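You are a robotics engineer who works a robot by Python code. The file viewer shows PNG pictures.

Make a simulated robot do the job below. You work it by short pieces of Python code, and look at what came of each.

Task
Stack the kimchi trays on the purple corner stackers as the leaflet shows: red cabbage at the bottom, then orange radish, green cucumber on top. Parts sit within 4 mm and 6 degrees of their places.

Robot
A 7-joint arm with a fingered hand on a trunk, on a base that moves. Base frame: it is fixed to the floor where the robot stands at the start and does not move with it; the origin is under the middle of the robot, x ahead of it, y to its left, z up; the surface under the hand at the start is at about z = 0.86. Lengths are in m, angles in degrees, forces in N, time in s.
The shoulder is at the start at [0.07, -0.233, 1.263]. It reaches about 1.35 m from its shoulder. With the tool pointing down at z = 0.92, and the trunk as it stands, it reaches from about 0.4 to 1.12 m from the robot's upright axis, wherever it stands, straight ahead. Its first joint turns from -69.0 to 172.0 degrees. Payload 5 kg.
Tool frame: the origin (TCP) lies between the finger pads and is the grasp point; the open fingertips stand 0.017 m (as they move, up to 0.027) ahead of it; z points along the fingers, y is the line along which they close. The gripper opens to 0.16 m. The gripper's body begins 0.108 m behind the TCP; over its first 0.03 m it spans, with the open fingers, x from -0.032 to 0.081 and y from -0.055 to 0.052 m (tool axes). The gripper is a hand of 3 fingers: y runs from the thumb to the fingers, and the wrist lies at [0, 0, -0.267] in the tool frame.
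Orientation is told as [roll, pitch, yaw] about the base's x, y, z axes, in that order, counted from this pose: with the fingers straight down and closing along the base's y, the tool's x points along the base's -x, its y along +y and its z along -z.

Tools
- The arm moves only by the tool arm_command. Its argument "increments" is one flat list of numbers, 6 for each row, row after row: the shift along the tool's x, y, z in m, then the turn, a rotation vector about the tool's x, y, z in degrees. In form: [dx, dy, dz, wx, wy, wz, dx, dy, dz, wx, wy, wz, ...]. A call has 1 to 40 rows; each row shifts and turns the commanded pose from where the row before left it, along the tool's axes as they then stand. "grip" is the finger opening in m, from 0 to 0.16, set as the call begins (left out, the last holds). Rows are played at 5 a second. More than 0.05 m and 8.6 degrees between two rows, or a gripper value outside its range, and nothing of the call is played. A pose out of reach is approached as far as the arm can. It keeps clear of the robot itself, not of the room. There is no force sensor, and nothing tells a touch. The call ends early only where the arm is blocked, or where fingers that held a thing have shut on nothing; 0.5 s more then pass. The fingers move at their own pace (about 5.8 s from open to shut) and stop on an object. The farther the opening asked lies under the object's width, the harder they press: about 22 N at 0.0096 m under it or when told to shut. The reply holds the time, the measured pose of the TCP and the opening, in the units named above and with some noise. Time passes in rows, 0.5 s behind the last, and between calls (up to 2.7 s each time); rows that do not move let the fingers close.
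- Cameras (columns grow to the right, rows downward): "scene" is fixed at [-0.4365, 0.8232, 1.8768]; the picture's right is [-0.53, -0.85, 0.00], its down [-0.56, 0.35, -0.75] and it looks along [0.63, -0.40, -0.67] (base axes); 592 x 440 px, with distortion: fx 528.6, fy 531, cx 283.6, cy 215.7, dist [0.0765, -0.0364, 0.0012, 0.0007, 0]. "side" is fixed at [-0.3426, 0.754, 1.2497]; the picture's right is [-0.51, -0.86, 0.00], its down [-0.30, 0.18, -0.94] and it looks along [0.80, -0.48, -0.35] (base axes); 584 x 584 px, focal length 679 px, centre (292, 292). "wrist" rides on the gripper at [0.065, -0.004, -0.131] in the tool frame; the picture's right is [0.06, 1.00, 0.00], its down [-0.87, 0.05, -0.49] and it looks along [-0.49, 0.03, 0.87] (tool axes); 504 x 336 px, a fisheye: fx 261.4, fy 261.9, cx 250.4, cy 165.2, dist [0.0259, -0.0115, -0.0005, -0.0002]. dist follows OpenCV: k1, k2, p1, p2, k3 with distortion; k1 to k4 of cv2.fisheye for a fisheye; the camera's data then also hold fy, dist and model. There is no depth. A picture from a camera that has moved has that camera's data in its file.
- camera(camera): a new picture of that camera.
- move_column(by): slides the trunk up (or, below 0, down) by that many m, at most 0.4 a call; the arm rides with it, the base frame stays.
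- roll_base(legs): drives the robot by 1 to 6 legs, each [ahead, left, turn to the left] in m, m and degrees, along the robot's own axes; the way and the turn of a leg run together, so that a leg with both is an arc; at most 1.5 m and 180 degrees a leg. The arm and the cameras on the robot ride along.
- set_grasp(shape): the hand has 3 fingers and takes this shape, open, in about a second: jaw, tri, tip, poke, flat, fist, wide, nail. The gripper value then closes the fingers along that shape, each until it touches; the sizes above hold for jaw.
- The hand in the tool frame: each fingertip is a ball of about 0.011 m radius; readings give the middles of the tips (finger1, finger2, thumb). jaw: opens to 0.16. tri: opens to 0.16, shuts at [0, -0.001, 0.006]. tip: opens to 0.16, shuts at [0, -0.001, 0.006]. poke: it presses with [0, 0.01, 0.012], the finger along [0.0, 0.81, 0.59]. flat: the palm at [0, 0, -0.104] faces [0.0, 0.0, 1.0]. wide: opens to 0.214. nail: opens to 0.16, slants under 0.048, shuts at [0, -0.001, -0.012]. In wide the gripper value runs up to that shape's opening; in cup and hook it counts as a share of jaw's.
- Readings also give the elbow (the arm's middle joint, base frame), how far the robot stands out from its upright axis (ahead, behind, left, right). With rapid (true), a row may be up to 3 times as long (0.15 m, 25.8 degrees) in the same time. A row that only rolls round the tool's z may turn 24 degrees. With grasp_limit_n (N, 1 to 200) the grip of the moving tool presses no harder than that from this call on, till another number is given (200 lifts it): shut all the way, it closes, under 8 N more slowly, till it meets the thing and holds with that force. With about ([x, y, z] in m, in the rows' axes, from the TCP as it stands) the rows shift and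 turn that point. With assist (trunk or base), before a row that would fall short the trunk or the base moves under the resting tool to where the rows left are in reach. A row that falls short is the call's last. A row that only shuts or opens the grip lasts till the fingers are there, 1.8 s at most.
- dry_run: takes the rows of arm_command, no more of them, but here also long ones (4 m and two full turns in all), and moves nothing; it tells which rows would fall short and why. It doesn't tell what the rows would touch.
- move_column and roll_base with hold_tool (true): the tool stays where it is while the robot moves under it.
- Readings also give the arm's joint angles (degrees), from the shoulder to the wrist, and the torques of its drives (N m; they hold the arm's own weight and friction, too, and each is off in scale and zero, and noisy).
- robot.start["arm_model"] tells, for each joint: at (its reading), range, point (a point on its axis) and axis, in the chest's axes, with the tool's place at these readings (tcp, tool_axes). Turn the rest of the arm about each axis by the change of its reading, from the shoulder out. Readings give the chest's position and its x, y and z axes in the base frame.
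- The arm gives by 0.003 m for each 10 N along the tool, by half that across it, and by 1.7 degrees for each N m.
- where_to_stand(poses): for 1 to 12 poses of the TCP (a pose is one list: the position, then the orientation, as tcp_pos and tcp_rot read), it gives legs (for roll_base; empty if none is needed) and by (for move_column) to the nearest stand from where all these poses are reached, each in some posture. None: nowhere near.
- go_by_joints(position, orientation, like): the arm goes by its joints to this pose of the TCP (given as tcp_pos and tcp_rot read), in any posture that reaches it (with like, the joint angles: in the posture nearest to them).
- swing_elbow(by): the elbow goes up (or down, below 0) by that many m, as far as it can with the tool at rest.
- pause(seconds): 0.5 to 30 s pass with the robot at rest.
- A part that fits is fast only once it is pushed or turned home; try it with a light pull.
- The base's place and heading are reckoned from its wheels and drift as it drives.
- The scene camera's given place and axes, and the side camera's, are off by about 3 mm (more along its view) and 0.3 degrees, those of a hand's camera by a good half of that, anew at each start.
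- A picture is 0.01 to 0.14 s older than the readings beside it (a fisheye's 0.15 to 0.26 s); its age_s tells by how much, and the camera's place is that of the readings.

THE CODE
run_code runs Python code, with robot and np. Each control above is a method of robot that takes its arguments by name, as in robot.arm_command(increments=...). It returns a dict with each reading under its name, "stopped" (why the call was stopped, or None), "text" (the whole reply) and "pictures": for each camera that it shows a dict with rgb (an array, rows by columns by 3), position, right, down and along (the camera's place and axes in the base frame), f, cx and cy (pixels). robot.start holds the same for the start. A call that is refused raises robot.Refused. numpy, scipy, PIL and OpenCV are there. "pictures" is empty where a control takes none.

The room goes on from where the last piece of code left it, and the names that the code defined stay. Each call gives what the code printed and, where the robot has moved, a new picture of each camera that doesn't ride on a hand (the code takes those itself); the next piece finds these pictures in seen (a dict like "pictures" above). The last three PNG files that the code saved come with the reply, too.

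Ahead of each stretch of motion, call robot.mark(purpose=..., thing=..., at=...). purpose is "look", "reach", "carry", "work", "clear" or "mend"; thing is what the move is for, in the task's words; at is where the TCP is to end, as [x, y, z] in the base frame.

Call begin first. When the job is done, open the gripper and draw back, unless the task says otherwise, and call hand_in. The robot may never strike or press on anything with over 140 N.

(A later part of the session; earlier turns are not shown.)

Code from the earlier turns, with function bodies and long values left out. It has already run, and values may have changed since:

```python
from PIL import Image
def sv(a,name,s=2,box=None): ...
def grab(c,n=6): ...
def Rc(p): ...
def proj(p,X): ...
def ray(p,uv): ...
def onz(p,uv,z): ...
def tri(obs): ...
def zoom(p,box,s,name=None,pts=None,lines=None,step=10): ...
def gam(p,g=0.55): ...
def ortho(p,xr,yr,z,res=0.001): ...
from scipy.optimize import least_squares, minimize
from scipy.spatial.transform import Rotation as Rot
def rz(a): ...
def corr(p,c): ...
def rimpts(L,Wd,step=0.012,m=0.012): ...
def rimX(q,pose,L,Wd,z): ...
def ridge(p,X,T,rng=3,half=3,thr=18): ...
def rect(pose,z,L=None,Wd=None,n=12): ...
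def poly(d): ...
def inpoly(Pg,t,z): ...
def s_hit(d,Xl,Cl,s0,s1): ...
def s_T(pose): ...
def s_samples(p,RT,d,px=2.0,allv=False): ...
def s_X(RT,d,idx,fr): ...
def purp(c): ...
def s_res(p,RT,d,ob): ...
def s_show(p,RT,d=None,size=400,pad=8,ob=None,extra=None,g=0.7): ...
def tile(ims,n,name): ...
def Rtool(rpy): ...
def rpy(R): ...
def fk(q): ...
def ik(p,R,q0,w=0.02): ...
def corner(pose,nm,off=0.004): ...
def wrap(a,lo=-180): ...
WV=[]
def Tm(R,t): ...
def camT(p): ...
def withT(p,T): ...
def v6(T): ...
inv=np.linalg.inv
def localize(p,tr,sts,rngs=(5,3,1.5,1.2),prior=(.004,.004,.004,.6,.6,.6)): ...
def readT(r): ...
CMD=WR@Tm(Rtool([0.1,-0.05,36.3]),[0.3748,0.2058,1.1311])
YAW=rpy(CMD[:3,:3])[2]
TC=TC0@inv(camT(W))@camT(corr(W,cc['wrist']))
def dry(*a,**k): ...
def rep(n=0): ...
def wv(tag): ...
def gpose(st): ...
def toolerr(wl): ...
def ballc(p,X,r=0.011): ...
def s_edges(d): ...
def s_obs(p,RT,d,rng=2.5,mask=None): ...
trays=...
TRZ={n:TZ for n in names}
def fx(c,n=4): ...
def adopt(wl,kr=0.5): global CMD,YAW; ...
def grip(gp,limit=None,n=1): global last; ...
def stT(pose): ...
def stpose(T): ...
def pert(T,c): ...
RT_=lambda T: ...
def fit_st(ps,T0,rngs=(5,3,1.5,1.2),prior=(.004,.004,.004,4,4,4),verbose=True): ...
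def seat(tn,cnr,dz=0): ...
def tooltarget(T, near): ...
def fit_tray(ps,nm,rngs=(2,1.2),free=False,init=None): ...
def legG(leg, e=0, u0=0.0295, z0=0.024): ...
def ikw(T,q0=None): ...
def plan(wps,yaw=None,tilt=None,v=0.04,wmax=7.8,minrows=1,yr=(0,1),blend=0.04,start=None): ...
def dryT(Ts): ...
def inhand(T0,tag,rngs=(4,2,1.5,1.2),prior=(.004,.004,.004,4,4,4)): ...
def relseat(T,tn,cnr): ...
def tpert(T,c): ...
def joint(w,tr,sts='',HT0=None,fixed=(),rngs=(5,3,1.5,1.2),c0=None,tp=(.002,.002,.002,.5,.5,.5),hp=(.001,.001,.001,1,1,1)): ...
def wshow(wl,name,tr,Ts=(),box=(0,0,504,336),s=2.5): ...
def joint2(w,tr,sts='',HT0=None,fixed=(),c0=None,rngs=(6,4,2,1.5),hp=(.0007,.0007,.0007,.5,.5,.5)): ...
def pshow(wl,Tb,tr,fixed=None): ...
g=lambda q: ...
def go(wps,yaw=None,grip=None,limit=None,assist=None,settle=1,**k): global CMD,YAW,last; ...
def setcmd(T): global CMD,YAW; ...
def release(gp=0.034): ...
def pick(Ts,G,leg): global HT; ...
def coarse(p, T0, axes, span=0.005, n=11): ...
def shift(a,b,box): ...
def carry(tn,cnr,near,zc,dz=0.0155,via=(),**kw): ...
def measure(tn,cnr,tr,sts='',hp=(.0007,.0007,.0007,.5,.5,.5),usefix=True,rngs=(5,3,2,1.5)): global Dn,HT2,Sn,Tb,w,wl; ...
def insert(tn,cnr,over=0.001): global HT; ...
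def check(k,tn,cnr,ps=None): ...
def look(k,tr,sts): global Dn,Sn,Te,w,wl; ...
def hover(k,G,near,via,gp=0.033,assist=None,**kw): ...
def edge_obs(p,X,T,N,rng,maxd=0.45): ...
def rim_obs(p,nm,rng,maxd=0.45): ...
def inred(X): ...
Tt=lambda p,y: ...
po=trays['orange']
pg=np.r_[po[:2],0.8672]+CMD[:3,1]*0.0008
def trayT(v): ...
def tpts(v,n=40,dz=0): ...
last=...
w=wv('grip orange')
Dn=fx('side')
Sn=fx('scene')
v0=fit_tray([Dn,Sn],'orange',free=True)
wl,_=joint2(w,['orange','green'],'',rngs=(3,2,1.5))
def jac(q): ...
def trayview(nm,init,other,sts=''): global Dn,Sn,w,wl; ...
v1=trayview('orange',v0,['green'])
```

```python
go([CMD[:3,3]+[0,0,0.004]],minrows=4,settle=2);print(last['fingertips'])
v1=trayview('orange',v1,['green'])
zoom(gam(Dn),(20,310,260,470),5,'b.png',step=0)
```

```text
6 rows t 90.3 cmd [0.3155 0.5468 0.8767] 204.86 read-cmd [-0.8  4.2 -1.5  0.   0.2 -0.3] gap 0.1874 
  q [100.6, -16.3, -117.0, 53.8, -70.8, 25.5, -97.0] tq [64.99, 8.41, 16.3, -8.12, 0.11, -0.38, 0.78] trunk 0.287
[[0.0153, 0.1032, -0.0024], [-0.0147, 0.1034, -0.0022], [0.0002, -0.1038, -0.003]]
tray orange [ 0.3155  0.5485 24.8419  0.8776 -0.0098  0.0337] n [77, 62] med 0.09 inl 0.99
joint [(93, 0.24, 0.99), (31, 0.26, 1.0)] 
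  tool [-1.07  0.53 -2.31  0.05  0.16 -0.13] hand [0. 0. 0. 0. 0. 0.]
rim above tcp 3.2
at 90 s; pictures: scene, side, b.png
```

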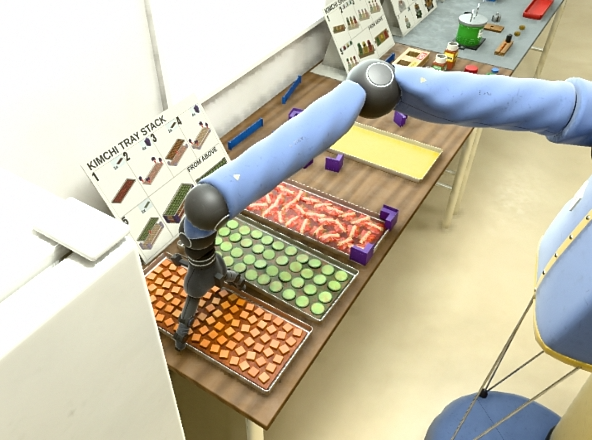

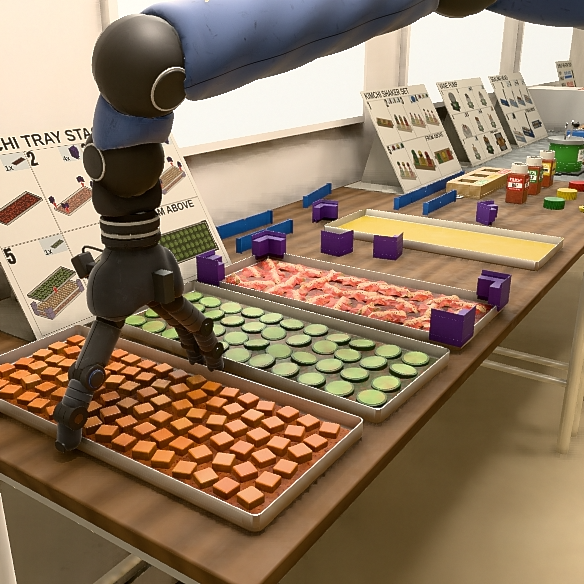

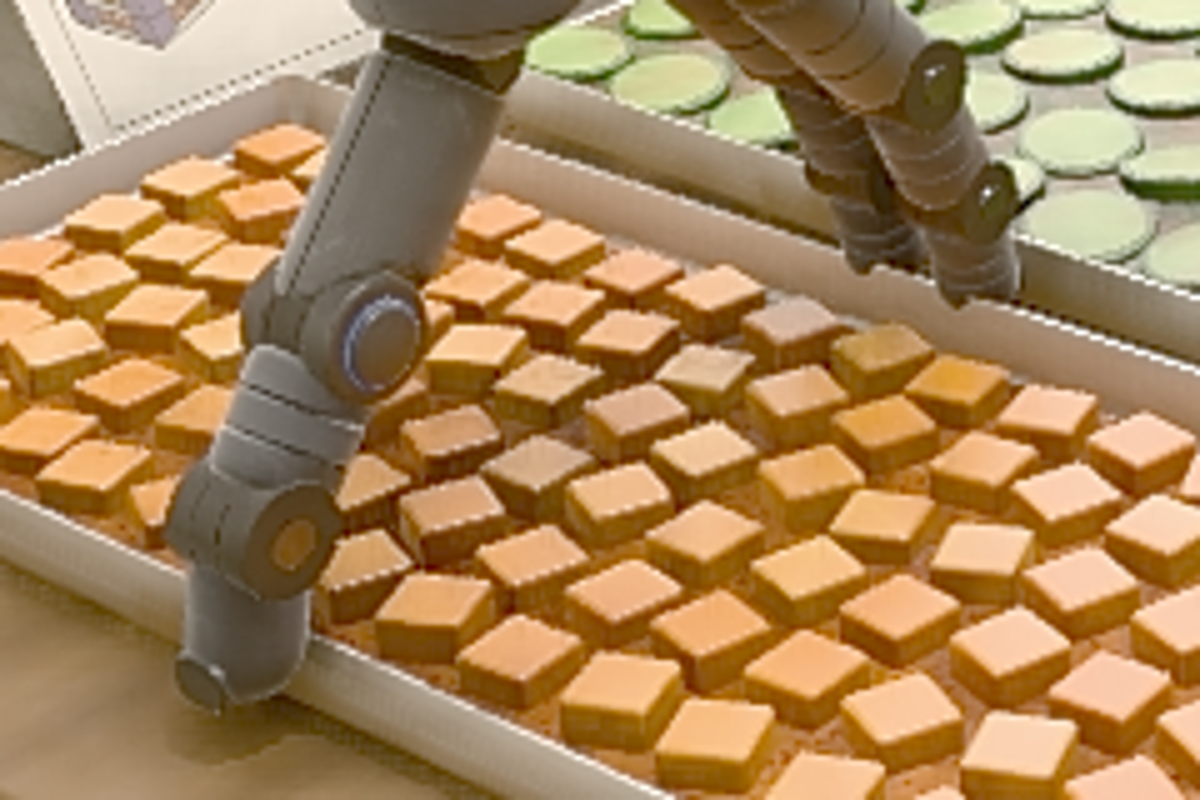

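```python
robot.mark(purpose='mend',thing='orange radish tray',at=pg.tolist())
grip(0.197)
pg=np.r_[v1[:2]+[.0009,-.0002],0.8668]+CMD[:3,1]*0.0005
go([pg],YAW+0.1,minrows=3,settle=0)
grip(0.0,200)
last=robot.pause(seconds=1.0);rep();print(last['fingertips'])
v1=trayview('orange',v1,['green'])
zoom(gam(Dn),(20,310,260,470),5,'b.png',step=0)
```

```text
1 rows t 91.4 cmd [0.3155 0.5468 0.8767] 204.86 read-cmd [ 0.2  4.   0.1  0.   0.1 -0.3] gap 0.1963 
  q [100.8, -16.3, -117.0, 53.8, -70.9, 25.7, -97.1] tq [56.11, 6.69, 13.43, -5.19, -0.35, -0.07, 0.79] trunk 0.287
None [[0.0156, 0.1081, -0.0064], [-0.0148, 0.1082, -0.0061], [-0.0002, -0.1099, -0.0074]]
3 rows t 92.2 cmd [0.3166 0.5479 0.8668] 204.96 read-cmd [ 0.5  2.7  0.6  0.   0.2 -0.4] gap 0.1948 
  q [100.0, -16.4, -117.4, 53.3, -70.5, 25.4, -97.2] tq [56.94, 6.6, 13.7, -5.16, -0.21, -0.03, 0.76] trunk 0.287
1 rows t 93.2 cmd [0.3166 0.5479 0.8668] 204.96 read-cmd [-0.7  1.7  1.   0.1  0.2 -0.4] gap 0.1866 
  q [100.1, -16.4, -117.3, 53.3, -70.5, 25.4, -97.2] tq [53.89, 6.42, 13.03, -4.55, -0.06, -0.12, 0.77] trunk 0.287
None [[0.0145, 0.1042, -0.0018], [-0.0149, 0.104, -0.0016], [0.0005, -0.1059, -0.004]]
0 rows t 94.2 cmd [0.3166 0.5479 0.8668] 204.96 read-cmd [-0.7  1.7  1.   0.1  0.2 -0.4] gap 0.1867 
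  q [100.1, -16.4, -117.3, 53.3, -70.5, 25.4, -97.2] tq [54.22, 5.63, 12.26, -5.01, -0.26, -0.07, 0.75] trunk 0.287
[[0.0145, 0.1042, -0.0018], [-0.0149, 0.104, -0.0016], [0.0005, -0.1059, -0.004]]
tray orange [ 0.3155  0.5485 24.8404  0.8776 -0.0226  0.0358] n [77, 61] med 0.09 inl 0.99
joint [(65, 0.24, 1.0), (29, 0.23, 1.0)] 
  tool [-0.34 -0.51  1.71  0.13  0.17 -0.25] hand [0. 0. 0. 0. 0. 0.]
rim above tcp 9.1
at 94 s; pictures: scene, side, b.png
```

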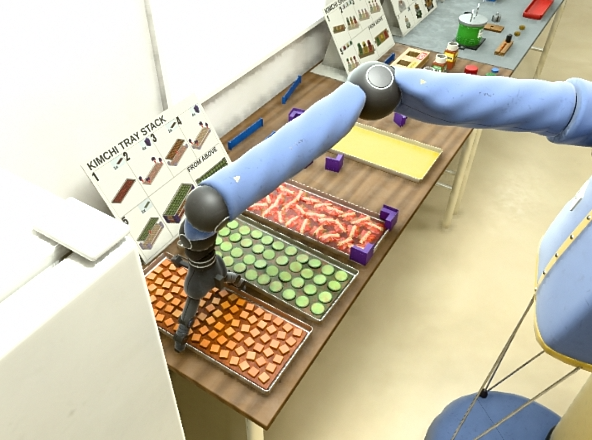

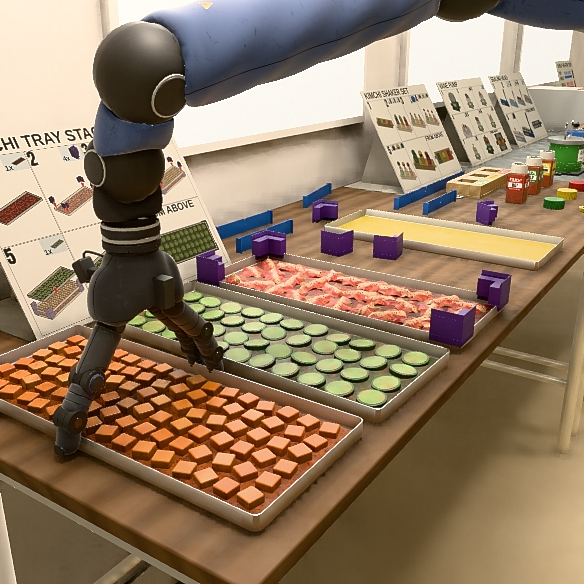

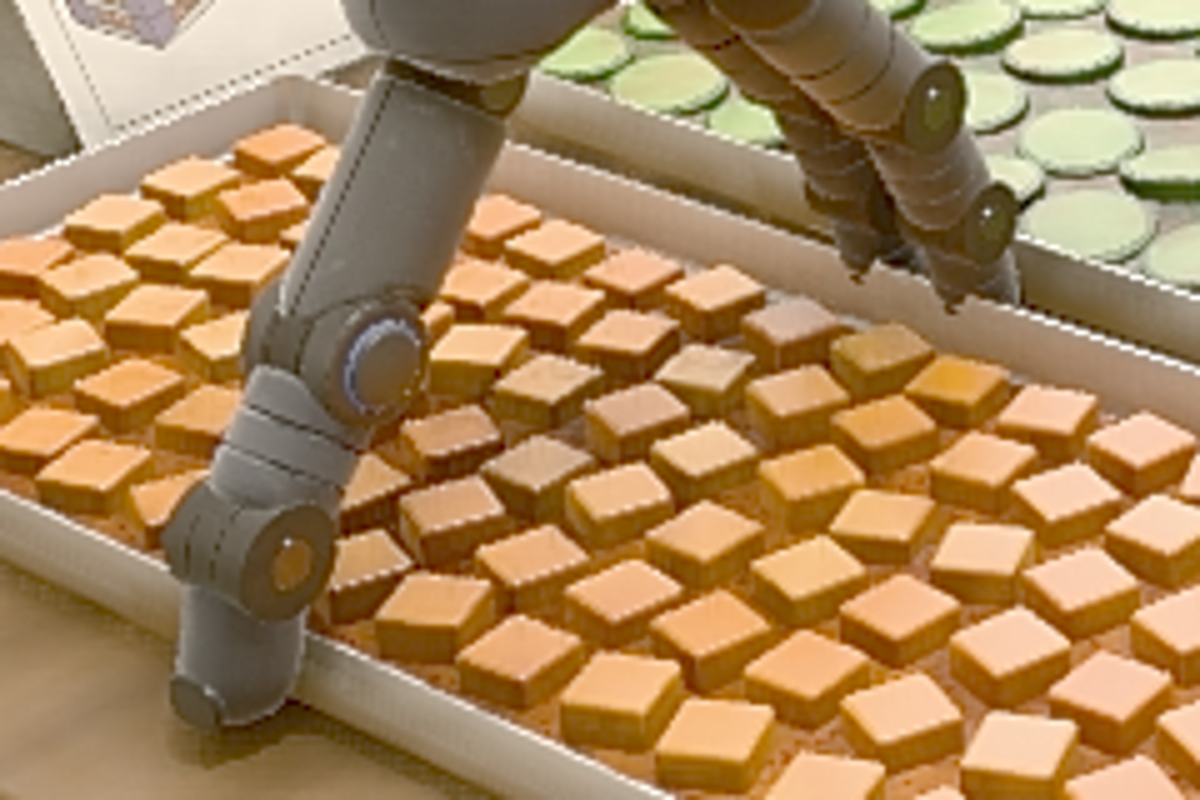

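```python
robot.mark(purpose='carry',thing='orange radish tray',at=[float(trays['red'][0]),float(trays['red'][1]),0.915])
go([CMD[:3,3]+[0,0,0.009]],minrows=6,settle=2);print(last['fingertips'])
v1=trayview('orange',v1,['green'])
zoom(gam(Dn),(20,310,260,470),5,'b.png',step=0)
```

```text
8 rows t 95.9 cmd [0.3166 0.5479 0.8758] 204.96 read-cmd [ 0.1  5.6 -2.6  0.   0.1 -0.4] gap 0.1862 
  q [100.5, -16.4, -117.2, 53.4, -70.8, 25.6, -97.2] tq [64.6, 6.97, 15.73, -7.64, -0.83, 0.16, 0.74] trunk 0.287
[[0.0145, 0.1042, -0.0018], [-0.0149, 0.104, -0.0016], [0.0, -0.1041, -0.0029]]
tray orange [ 0.3153  0.5496 24.8603  0.8776  0.0006  0.036 ] n [76, 63] med 0.09 inl 0.99
joint [(76, 0.25, 1.0), (30, 0.23, 1.0)] 
  tool [-0.99  0.89 -3.05  0.09  0.19 -0.24] hand [0. 0. 0. 0. 0. 0.]
rim above tcp 4.8
at 96 s; pictures: scene, side, b.png
```

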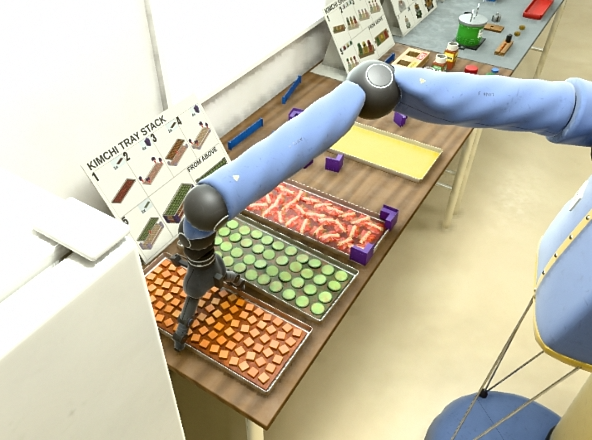

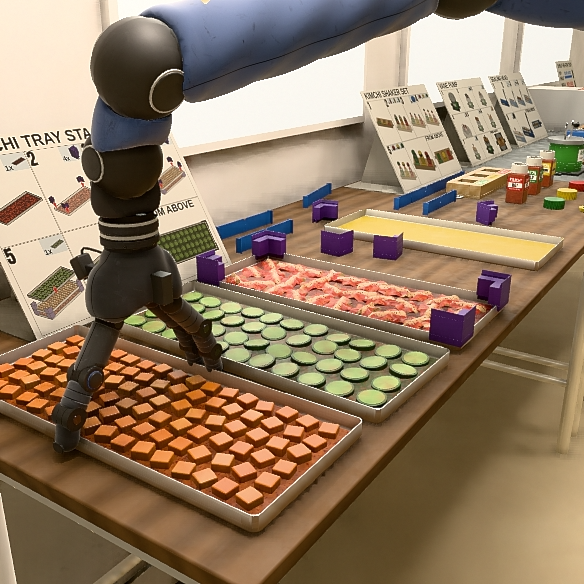

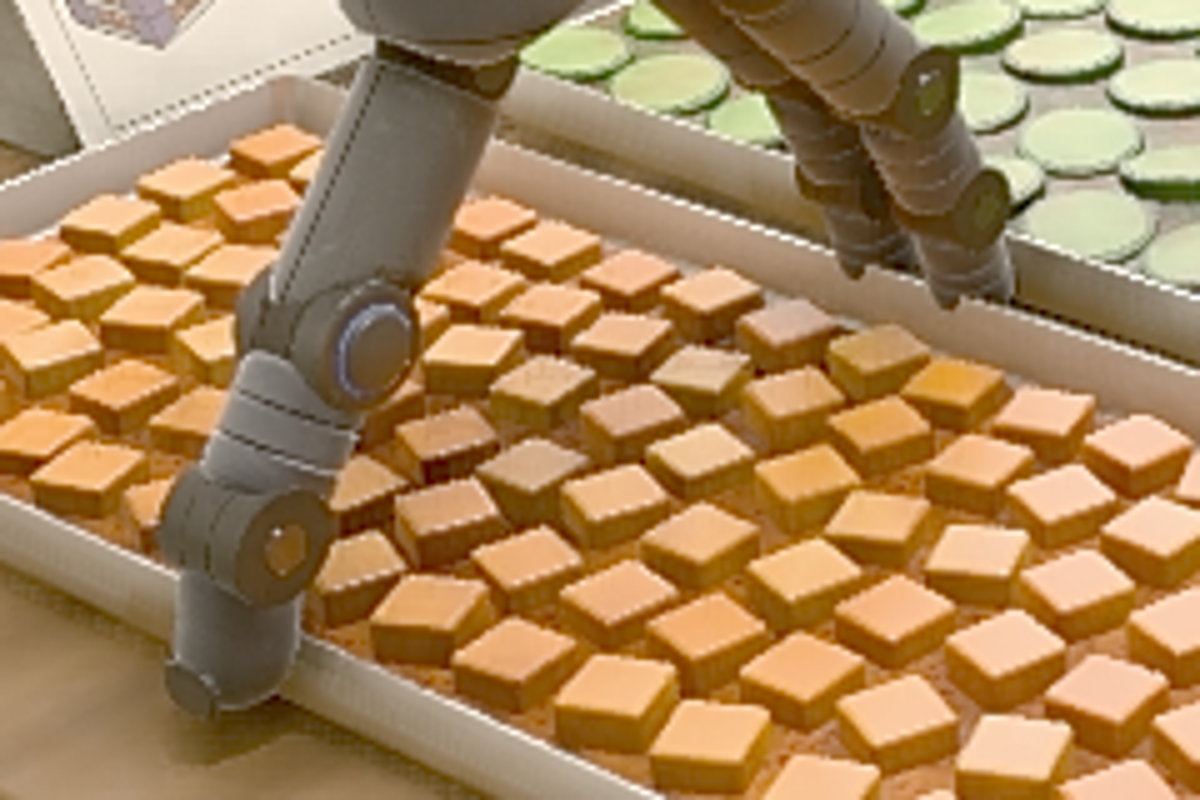

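```python
print([(i,q['tag']) for i,q in enumerate(WV)][-10:])
wa=[q for q in WV if q['tag']=='down orange'][0];wb=WV[-2];wc=WV[-1]
Image.fromarray(np.vstack([np.hstack([zoom(gam(q),bx,7.5) for bx in [(15,115,115,215),(395,115,495,215)]]) for q in (wa,wc)])).save('a.png')
Image.fromarray(np.hstack([zoom(gam(Dn,.5),(45,360,115,460),10),zoom(gam(Dn,.5),(165,290,235,390),10)])).save('b.png')
```

```text
[(24, 'redFR'), (25, 'redFR'), (26, 'hover orange'), (27, 'down orange'), (28, 'lift orange'), (29, 'grip orange'), (30, 'tray orange'), (31, 'tray orange'), (32, 'tray orange'), (33, 'tray orange')]
at 96 s; pictures: a.png, b.png
```

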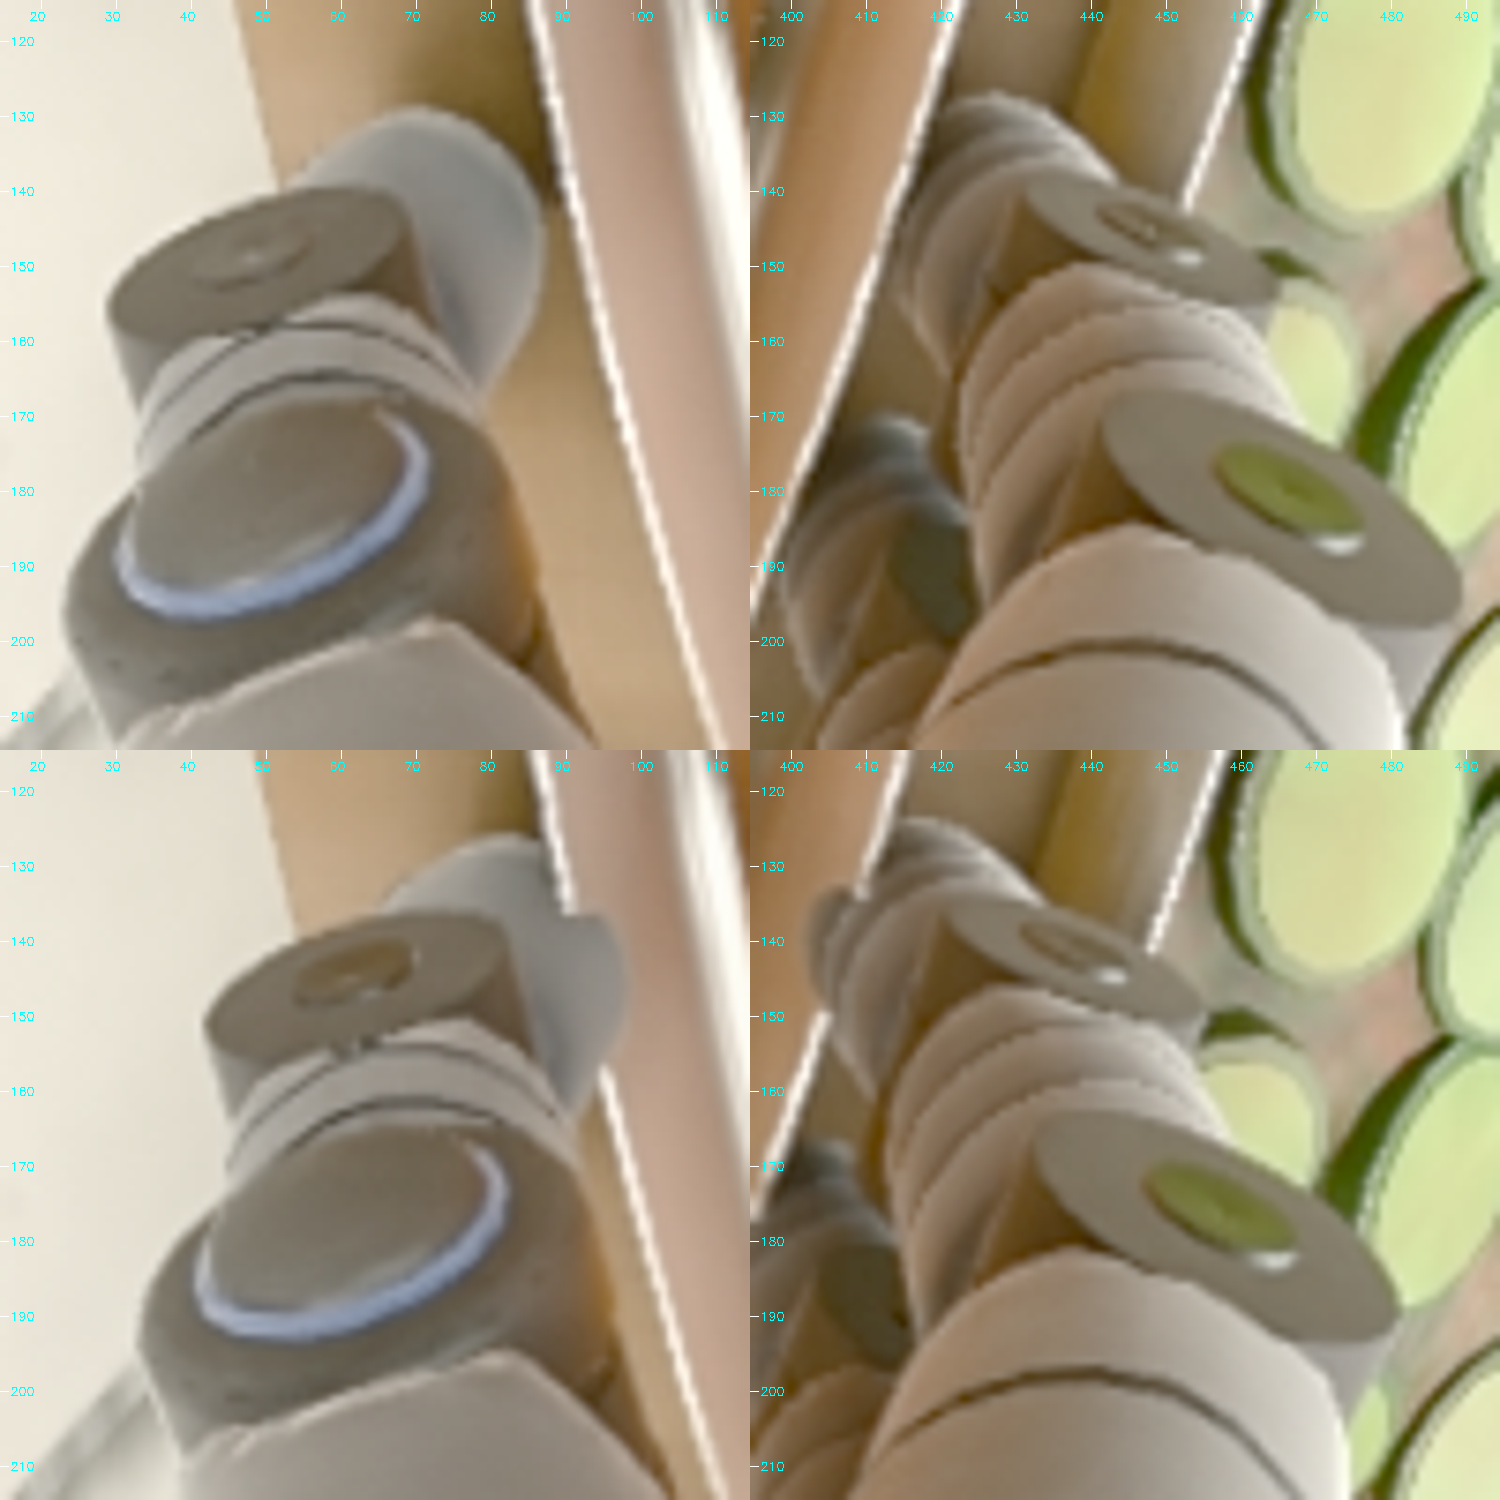

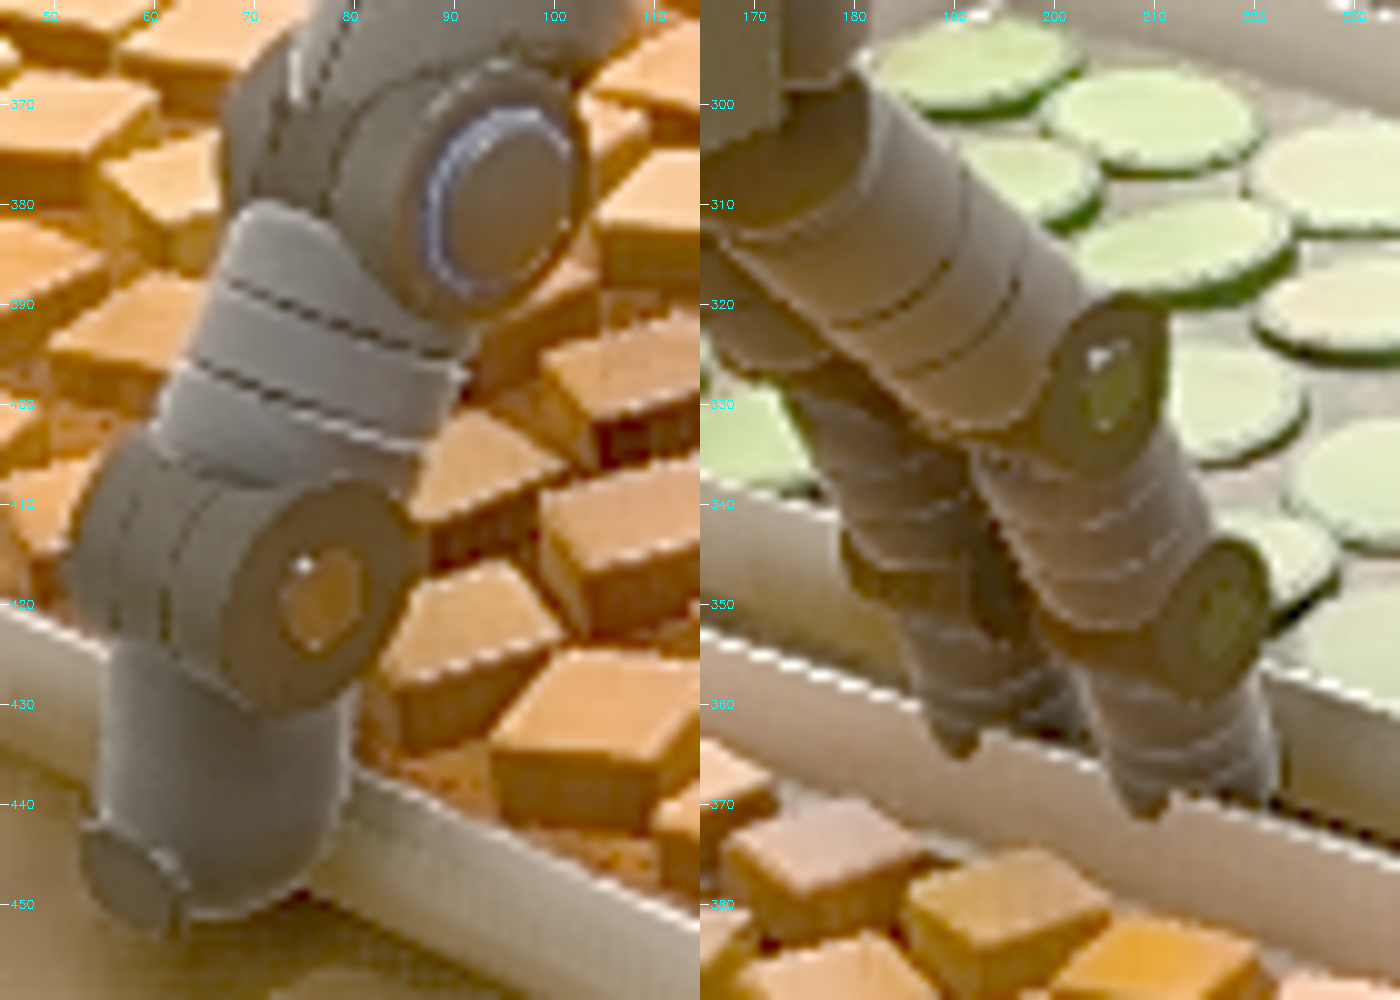

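```python
Tt_=camT(wl)@inv(TC);wt=withT(w,TC);dt=withT(Dn,inv(Tt_)@camT(Dn))
for nm,uw,us,x0 in [('thumb dip',(62,146.3),(76.3,419.3),.0125),('thumb pip',(63,185),(93,379.3),.015),('finger dip',(437.5,143),(216.3,351.2),.026),('finger pip',(457,178),(205.3,327.7),.027)]:
    s=least_squares(lambda v:np.r_[proj(wt,v)-uw,proj(dt,v*[-1,1,1])-us],[x0,-.1 if 't'==nm[0] else .1,-.03],x_scale='jac');print(nm,s.x*1e3,s.fun)
s=least_squares(lambda v:np.r_[proj(dt,np.r_[0,v])-(66.5,439.5)],[-.1,0],x_scale='jac');print('thumb tip from side',s.x*1e3)
print(last['fingertips'])
print('tray in tool',(inv(Tt_)@trayT(v1))[:3,3]*1e3)
```

```text
thumb dip [ 11.4503 -99.3565 -27.6049] [ 0.0415 -0.0757 -0.1198 -0.1039]
thumb pip [ 11.3879 -74.4529 -60.8023] [ 0.0524 -0.1093 -0.1998 -0.2201]
finger dip [ 25.787   95.2592 -29.1275] [ 0.0687 -0.0091 -0.117   0.0903]
finger pip [ 27.2088  76.3569 -66.535 ] [ 0.04    0.0021 -0.0767  0.0804]
thumb tip from side [-105.155    -3.5614]
[[0.0145, 0.1042, -0.0018], [-0.0149, 0.104, -0.0016], [0.0, -0.1041, -0.0029]]
tray in tool [ 0.0539 -0.9814 -4.8437]
at 96 s; pictures: none, as the robot has not moved
```

```python
def dips(q,ref=wc):
    return np.round(np.r_[shift(ref,q,(45,137,82,156)),shift(ref,q,(422,136,452,150))],2)
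print([dips(q) for q in WV[28:]])
grip(0.001,45,n=4)
v1=trayview('orange',v1,['green']);print(dips(w))
```

```text
[array([-0.15,  0.08, -3.86, -0.7 ], dtype=float32), array([-3.05,  0.89,  2.31,  1.  ], dtype=float32), array([-2.16,  0.67,  1.78,  0.91], dtype=float32), array([ 0.44, -0.04, -2.19, -0.22], dtype=float32), array([-2.11,  0.61,  1.78,  0.56], dtype=float32), array([-0., -0., -0.,  0.], dtype=float32)]
4 rows t 96.8 cmd [0.3166 0.5479 0.8758] 204.96 read-cmd [-0.   5.4 -2.4  0.   0.2 -0.4] gap 0.1861 
  q [100.5, -16.5, -117.2, 53.4, -70.8, 25.6, -97.2] tq [63.23, 7.22, 15.88, -7.07, -0.73, 0.25, 0.75] trunk 0.287
None [[0.0149, 0.1034, -0.0023], [-0.0146, 0.103, -0.0016], [0.0, -0.1041, -0.0029]]
tray orange [ 0.3153  0.5496 24.8576  0.8776  0.0081  0.0275] n [76, 63] med 0.09 inl 0.99
joint [(77, 0.22, 1.0), (30, 0.24, 1.0)] 
  tool [-1.06  0.74 -2.69  0.01  0.15 -0.25] hand [0. 0. 0. 0. 0. 0.]
rim above tcp 4.5
[ 0.05  0.03 -0.61 -0.1 ]
at 97 s; pictures: scene, side
```

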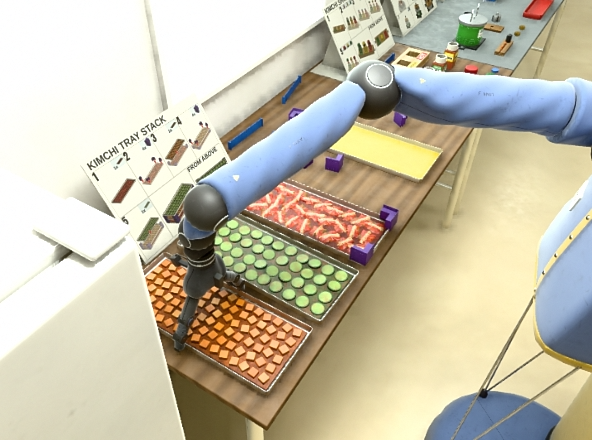

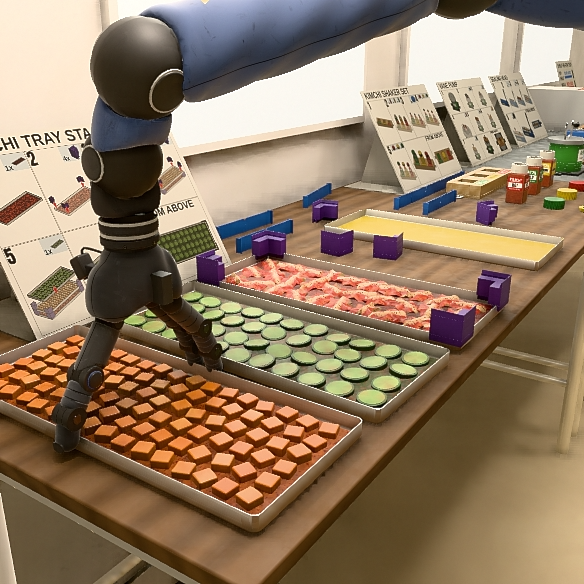

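```python
robot.mark(purpose='mend',thing='orange radish tray',at=pg.tolist())
grip(0.198,200)
pg=np.r_[v1[:2]+[.0009,0],0.8688]+CMD[:3,1]*0.0005
go([pg],minrows=3,settle=0)
last=robot.arm_command(increments=[0,0,.0008,0,0,0, 0,0,.0018,0,0,0, 0,0,.0016,0,0,0, 0,0,.0006,0,0,0]+[0]*18,grip=0.0);CMD=CMD@Tm(np.eye(3),[0,0,.0048]);rep();print(last['fingertips'],last['stopped'])
v1=trayview('orange',v1,['green']);print(dips(w))
```

```text
1 rows t 98.0 cmd [0.3166 0.5479 0.8758] 204.96 read-cmd [-0.4  2.9  0.4  0.   0.1 -0.4] gap 0.2003 
  q [100.6, -16.5, -117.2, 53.2, -70.9, 25.9, -97.4] tq [55.95, 7.09, 13.11, -5.67, -0.22, -0.03, 0.76] trunk 0.287
None [[0.0154, 0.1093, -0.0055], [-0.0149, 0.109, -0.0058], [0.0001, -0.1103, -0.008]]
3 rows t 98.9 cmd [0.3164 0.5491 0.8688] 204.96 read-cmd [-0.1  3.3  0.2  0.   0.2 -0.4] gap 0.2005 
  q [100.1, -16.7, -117.4, 52.8, -70.6, 25.7, -97.4] tq [56.75, 6.96, 13.21, -5.12, -0.26, -0.03, 0.76] trunk 0.287
0 rows t 101.1 cmd [0.3164 0.5491 0.864 ] 204.96 read-cmd [ 0.4  3.5  5.  -0.   0.1 -0.4] gap 0.1939 
  q [100.0, -17.0, -117.7, 52.2, -70.7, 26.0, -97.7] tq [48.15, 6.1, 9.41, -3.91, -0.14, -0.44, 0.7] trunk 0.287
[[0.0142, 0.1041, -0.0035], [-0.0152, 0.1044, -0.0035], [-0.0006, -0.1044, -0.0031]] None
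tray orange [ 0.3153  0.5495 24.8505  0.8776  0.01    0.03  ] n [76, 65] med 0.1 inl 1.0
joint [(50, 0.22, 1.0), (29, 0.22, 1.0)] 
  tool [-0.7   0.28  5.   -0.03 -0.04 -0.18] hand [0. 0. 0. 0. 0. 0.]
rim above tcp 8.6
[-2.98  1.01  4.26  1.84]
at 101 s; pictures: scene, side
```

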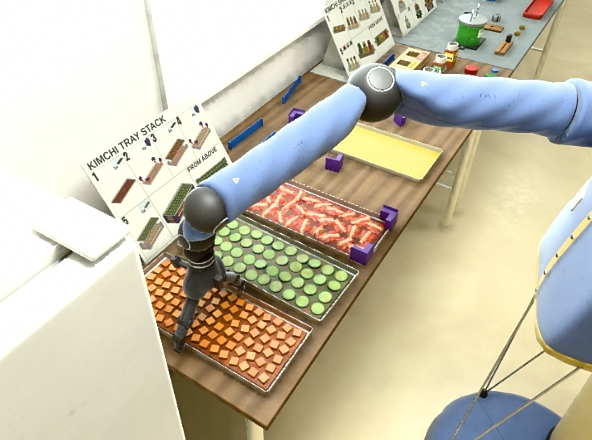

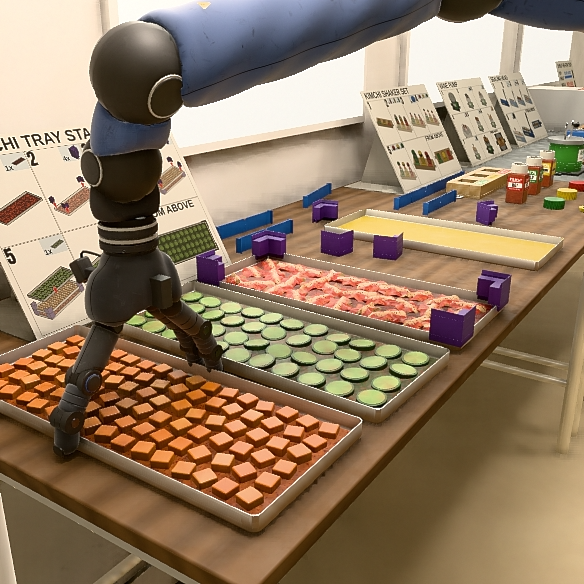

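```python
TQ0=np.array([56.3,6.9,13.35,-5.25,-.28,-.04])
def load():
    J=jac(last['joint angles'])[:6,:3];sg=np.array([.8,.5,.4,.4,.07,.06]);return np.round(np.linalg.lstsq(J/sg[:,None],(np.array(last['joint torques'][:6])-TQ0)/sg,rcond=None)[0],1)
def state():
    global v1
    v1=trayview('orange',v1,['green']);d=dips(w);dep=(v1[3]-(camT(wl)@inv(TC))[2,3])*1e3
    print('LOAD',load(),'span at depth 9:',round(d[2]-d[0]+(9-dep)*.93,2),d,last['fingertips'])
print(load())
go([CMD[:3,3]+[0,0,0.007]],minrows=4,settle=3);state()
```

```text
[  1.3   0.9 -11.7]
7 rows t 102.6 cmd [0.3164 0.5491 0.871 ] 204.96 read-cmd [ 0.6  3.5 -2.  -0.1  0.2 -0.4] gap 0.1939 
  q [100.2, -16.8, -117.5, 52.7, -70.8, 25.8, -97.5] tq [60.26, 7.67, 14.39, -6.69, -0.03, -0.28, 0.79] trunk 0.287
tray orange [ 0.3153  0.5495 24.8474  0.8776  0.0072  0.0307] n [76, 64] med 0.09 inl 0.99
joint [(77, 0.24, 1.0), (29, 0.23, 1.0)] 
  tool [-0.67  0.15 -0.97 -0.08  0.16 -0.3 ] hand [0. 0. 0. 0. 0. 0.]
rim above tcp 7.5
LOAD [0.6 1.  4.3] span at depth 9: 7.3 [-2.85  1.03  3.07  1.56] [[0.0149, 0.1044, -0.0034], [-0.0149, 0.104, -0.0027], [-0.0006, -0.1044, -0.0031]]
at 103 s; pictures: scene, side
```

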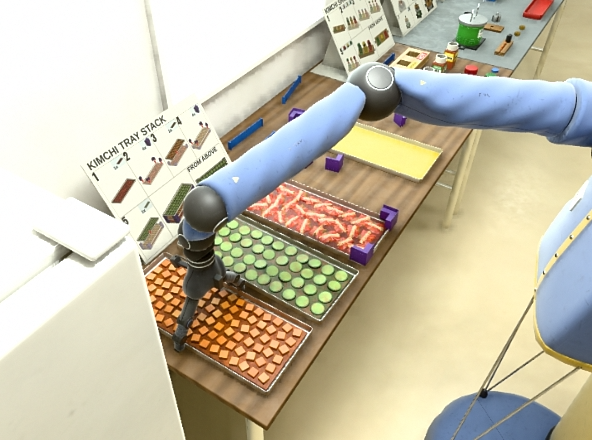

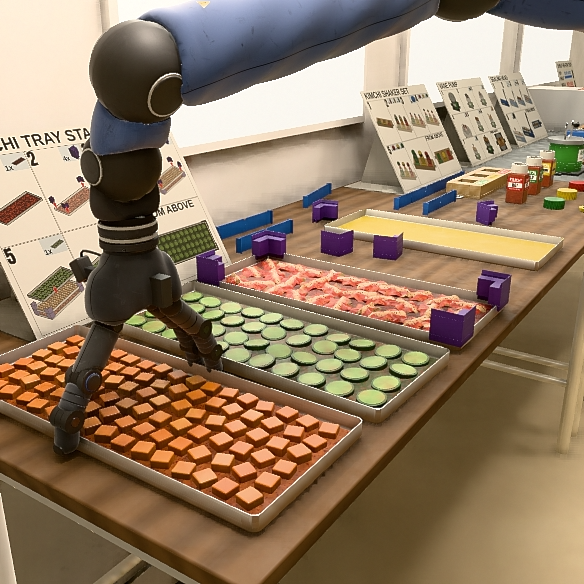

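```python
grip(0.199,200)
pg=np.r_[v1[:2]+[.0009,0],0.8648]+CMD[:3,1]*0.0005
go([pg],minrows=2,settle=0)
last=robot.arm_command(increments=[0,0,-.0006,0,0,0, 0,0,-.0016,0,0,0, 0,0,-.0014,0,0,0, 0,0,-.0004,0,0,0]+[0]*18,grip=0.0);CMD=CMD@Tm(np.eye(3),[0,0,-.004]);rep();print(last['stopped'])
state()
```

```text
1 rows t 103.7 cmd [0.3164 0.5491 0.871 ] 204.96 read-cmd [ 0.7  3.5  0.7  0.   0.1 -0.4] gap 0.1994 
  q [100.3, -16.7, -117.4, 52.8, -70.7, 25.8, -97.5] tq [55.53, 6.81, 13.18, -4.97, -0.3, -0.07, 0.77] trunk 0.287
None [[0.015, 0.1082, -0.0062], [-0.0153, 0.1084, -0.0068], [-0.0001, -0.1077, -0.0068]]
2 rows t 104.6 cmd [0.3165 0.549  0.8648] 204.96 read-cmd [ 0.6  2.9  0.5  0.   0.1 -0.4] gap 0.1979 
  q [99.9, -16.7, -117.5, 52.8, -70.5, 25.5, -97.3] tq [56.2, 6.19, 13.27, -5.15, -0.17, -0.05, 0.79] trunk 0.287
0 rows t 106.8 cmd [0.3165 0.549  0.8688] 204.96 read-cmd [ 0.4  3.1 -0.7  0.   0.1 -0.4] gap 0.1914 
  q [100.0, -16.6, -117.4, 53.0, -70.5, 25.5, -97.3] tq [60.39, 8.1, 14.38, -7.17, 0.04, -0.41, 0.78] trunk 0.287
None
tray orange [ 0.3153  0.5495 24.846   0.8776  0.0016  0.0326] n [74, 66] med 0.1 inl 0.99
joint [(65, 0.24, 1.0), (28, 0.28, 1.0)] 
  tool [-0.57 -0.02 -1.25  0.08  0.13 -0.29] hand [0. 0. 0. 0. 0. 0.]
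rim above tcp 10.0
LOAD [1.1 1.3 4.6] span at depth 9: 5.36 [-3.07  0.95  3.24  1.56] [[0.0151, 0.1051, -0.0031], [-0.0156, 0.1054, -0.0032], [0.0002, -0.1052, -0.0038]]
at 107 s; pictures: scene, side
```

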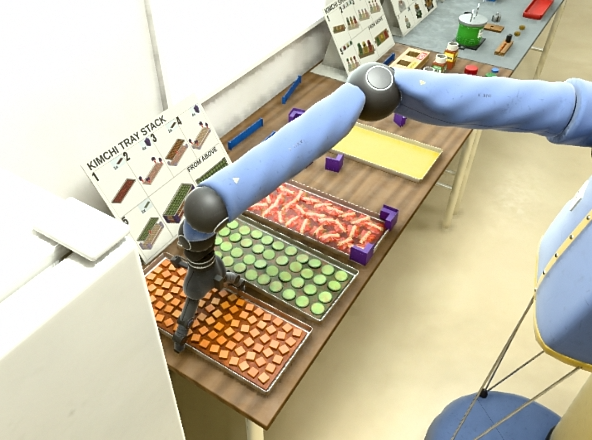

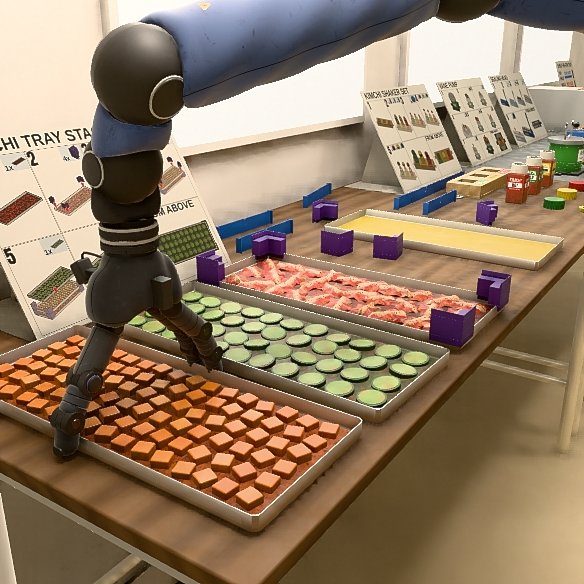

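```python
try:
    last=robot.set_grasp(shape='jaw');rep();print(last['stopped'],last['shape'],last['fingertips'])
    v1=trayview('orange',v1,['green']);print(load())
    Image.fromarray(np.vstack([np.hstack([zoom(gam(q),bx,6) for bx in [(15,115,135,215),(375,115,495,215)]]) for q in WV[-2:]])).save('a.png')
    print(dips(w))
except robot.Refused as e: print('refused',e)
```

```text
0 rows t 107.7 cmd [0.3165 0.549  0.8688] 204.96 read-cmd [ 0.8  3.2  1.4  0.1  0.  -0.4] gap 0.1601 
  q [100.2, -16.7, -117.5, 52.8, -70.6, 25.7, -97.4] tq [53.69, 7.68, 11.62, -5.18, -0.13, -0.48, 0.76] trunk 0.287
None jaw [[0.015, 0.1063, -0.0012], [-0.0159, 0.1053, -0.0023], [0.0006, -0.1061, -0.0025]]
tray orange [ 0.3153  0.5495 24.8495  0.8776  0.0074  0.0296] n [75, 64] med 0.09 inl 0.99
joint [(65, 0.23, 1.0), (29, 0.25, 1.0)] 
  tool [-0.42 -0.28  1.03  0.12  0.06 -0.26] hand [0. 0. 0. 0. 0. 0.]
rim above tcp 7.8
[ 1.5  0.9 -4.4]
[ 0.73 -0.08  1.06  0.12]
at 108 s; pictures: scene, side, a.png
```

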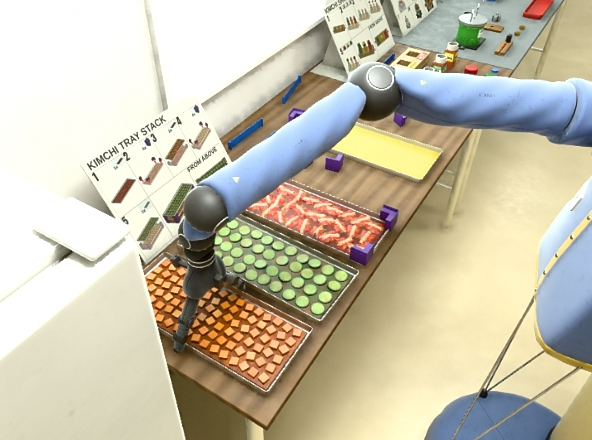

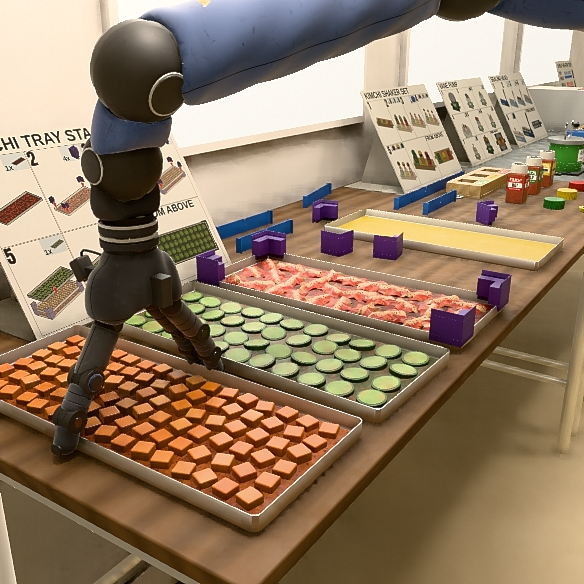

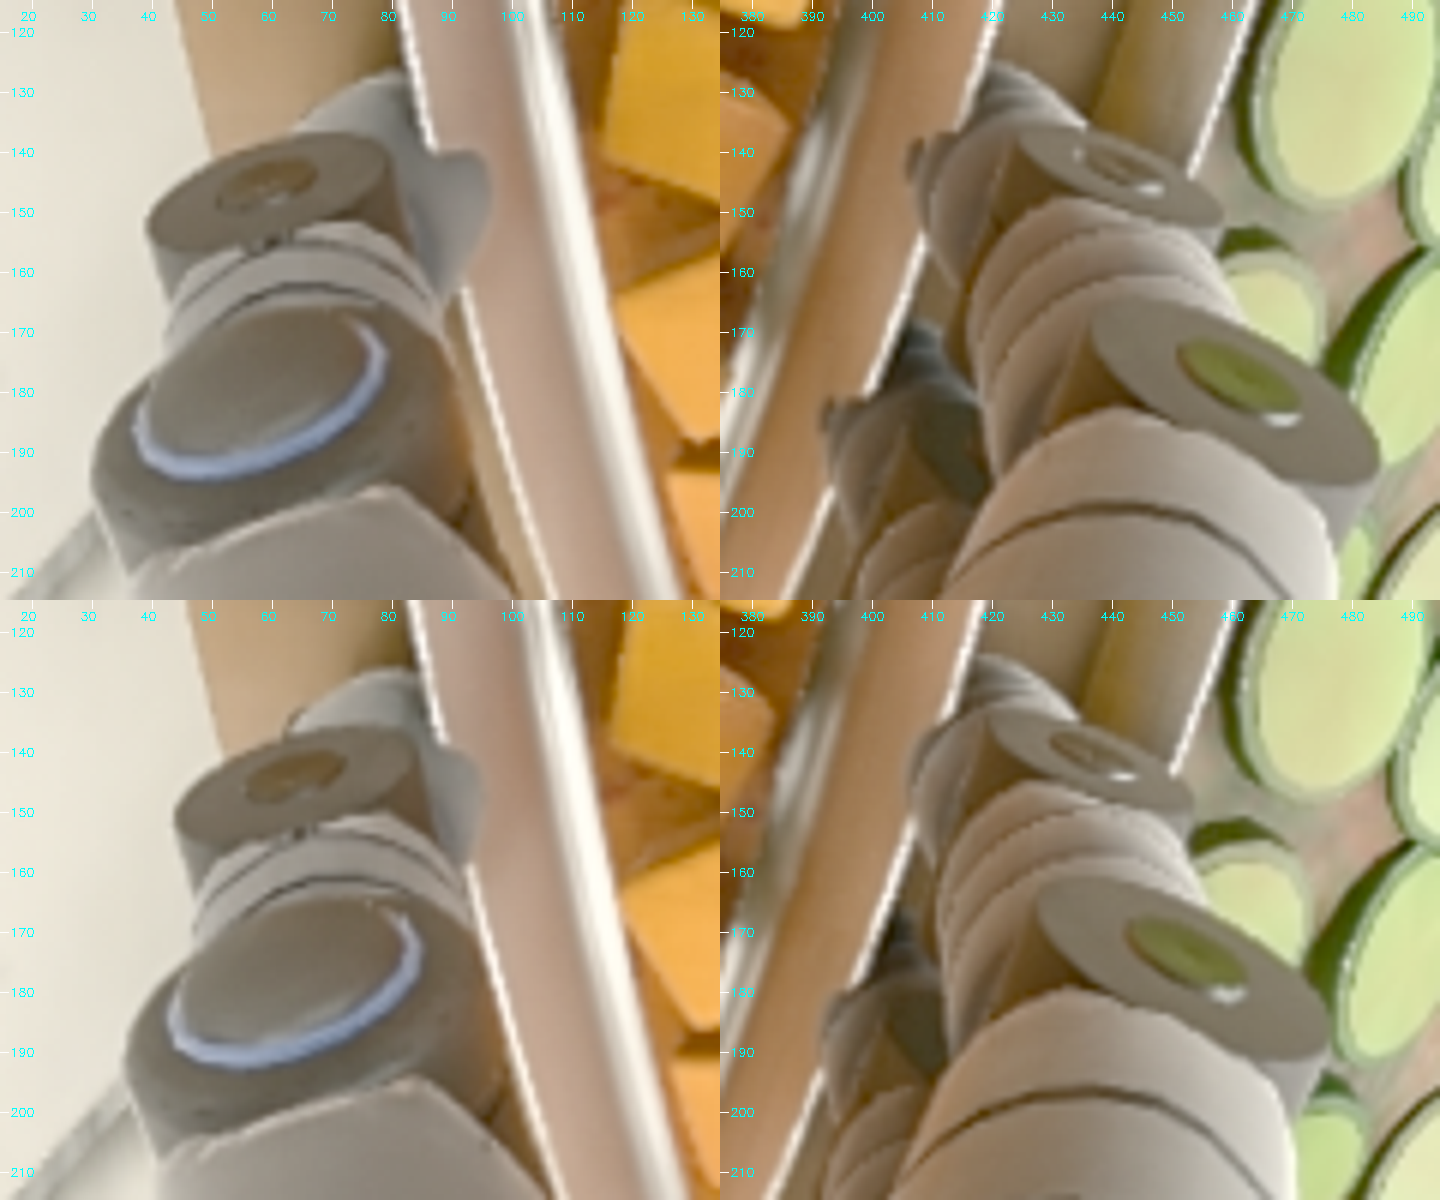

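```python
grip(0.0,200,n=3)
v1=trayview('orange',v1,['green']);print(load(),dips(w))
Image.fromarray(np.vstack([np.hstack([zoom(gam(q),bx,6) for bx in [(15,115,135,215),(375,115,495,215)]]) for q in WV[-2:]])).save('a.png')
Image.fromarray(np.hstack([zoom(gam(Dn,.5),(45,360,115,460),10),zoom(gam(Dn,.5),(165,290,235,390),10)])).save('b.png')
```

```text
3 rows t 108.7 cmd [0.3165 0.549  0.8688] 204.96 read-cmd [-0.1  3.5  2.1  0.   0.1 -0.4] gap 0.1601 
  q [100.2, -16.8, -117.5, 52.6, -70.7, 25.8, -97.5] tq [53.28, 7.44, 11.05, -5.73, -0.23, -0.55, 0.72] trunk 0.287
None [[0.0153, 0.1048, -0.0014], [-0.0146, 0.1051, -0.0018], [-0.0002, -0.1036, -0.0016]]
tray orange [ 0.3153  0.5495 24.8518  0.8776  0.007   0.0329] n [75, 64] med 0.09 inl 0.99
joint [(63, 0.25, 1.0), (31, 0.24, 1.0)] 
  tool [-0.86  0.3   2.44  0.04  0.06 -0.26] hand [0. 0. 0. 0. 0. 0.]
rim above tcp 6.3
[ 1.9  0.8 -4.9] [ 3.94 -1.06  2.04  0.46]
at 109 s; pictures: scene, side, a.png, b.png
```

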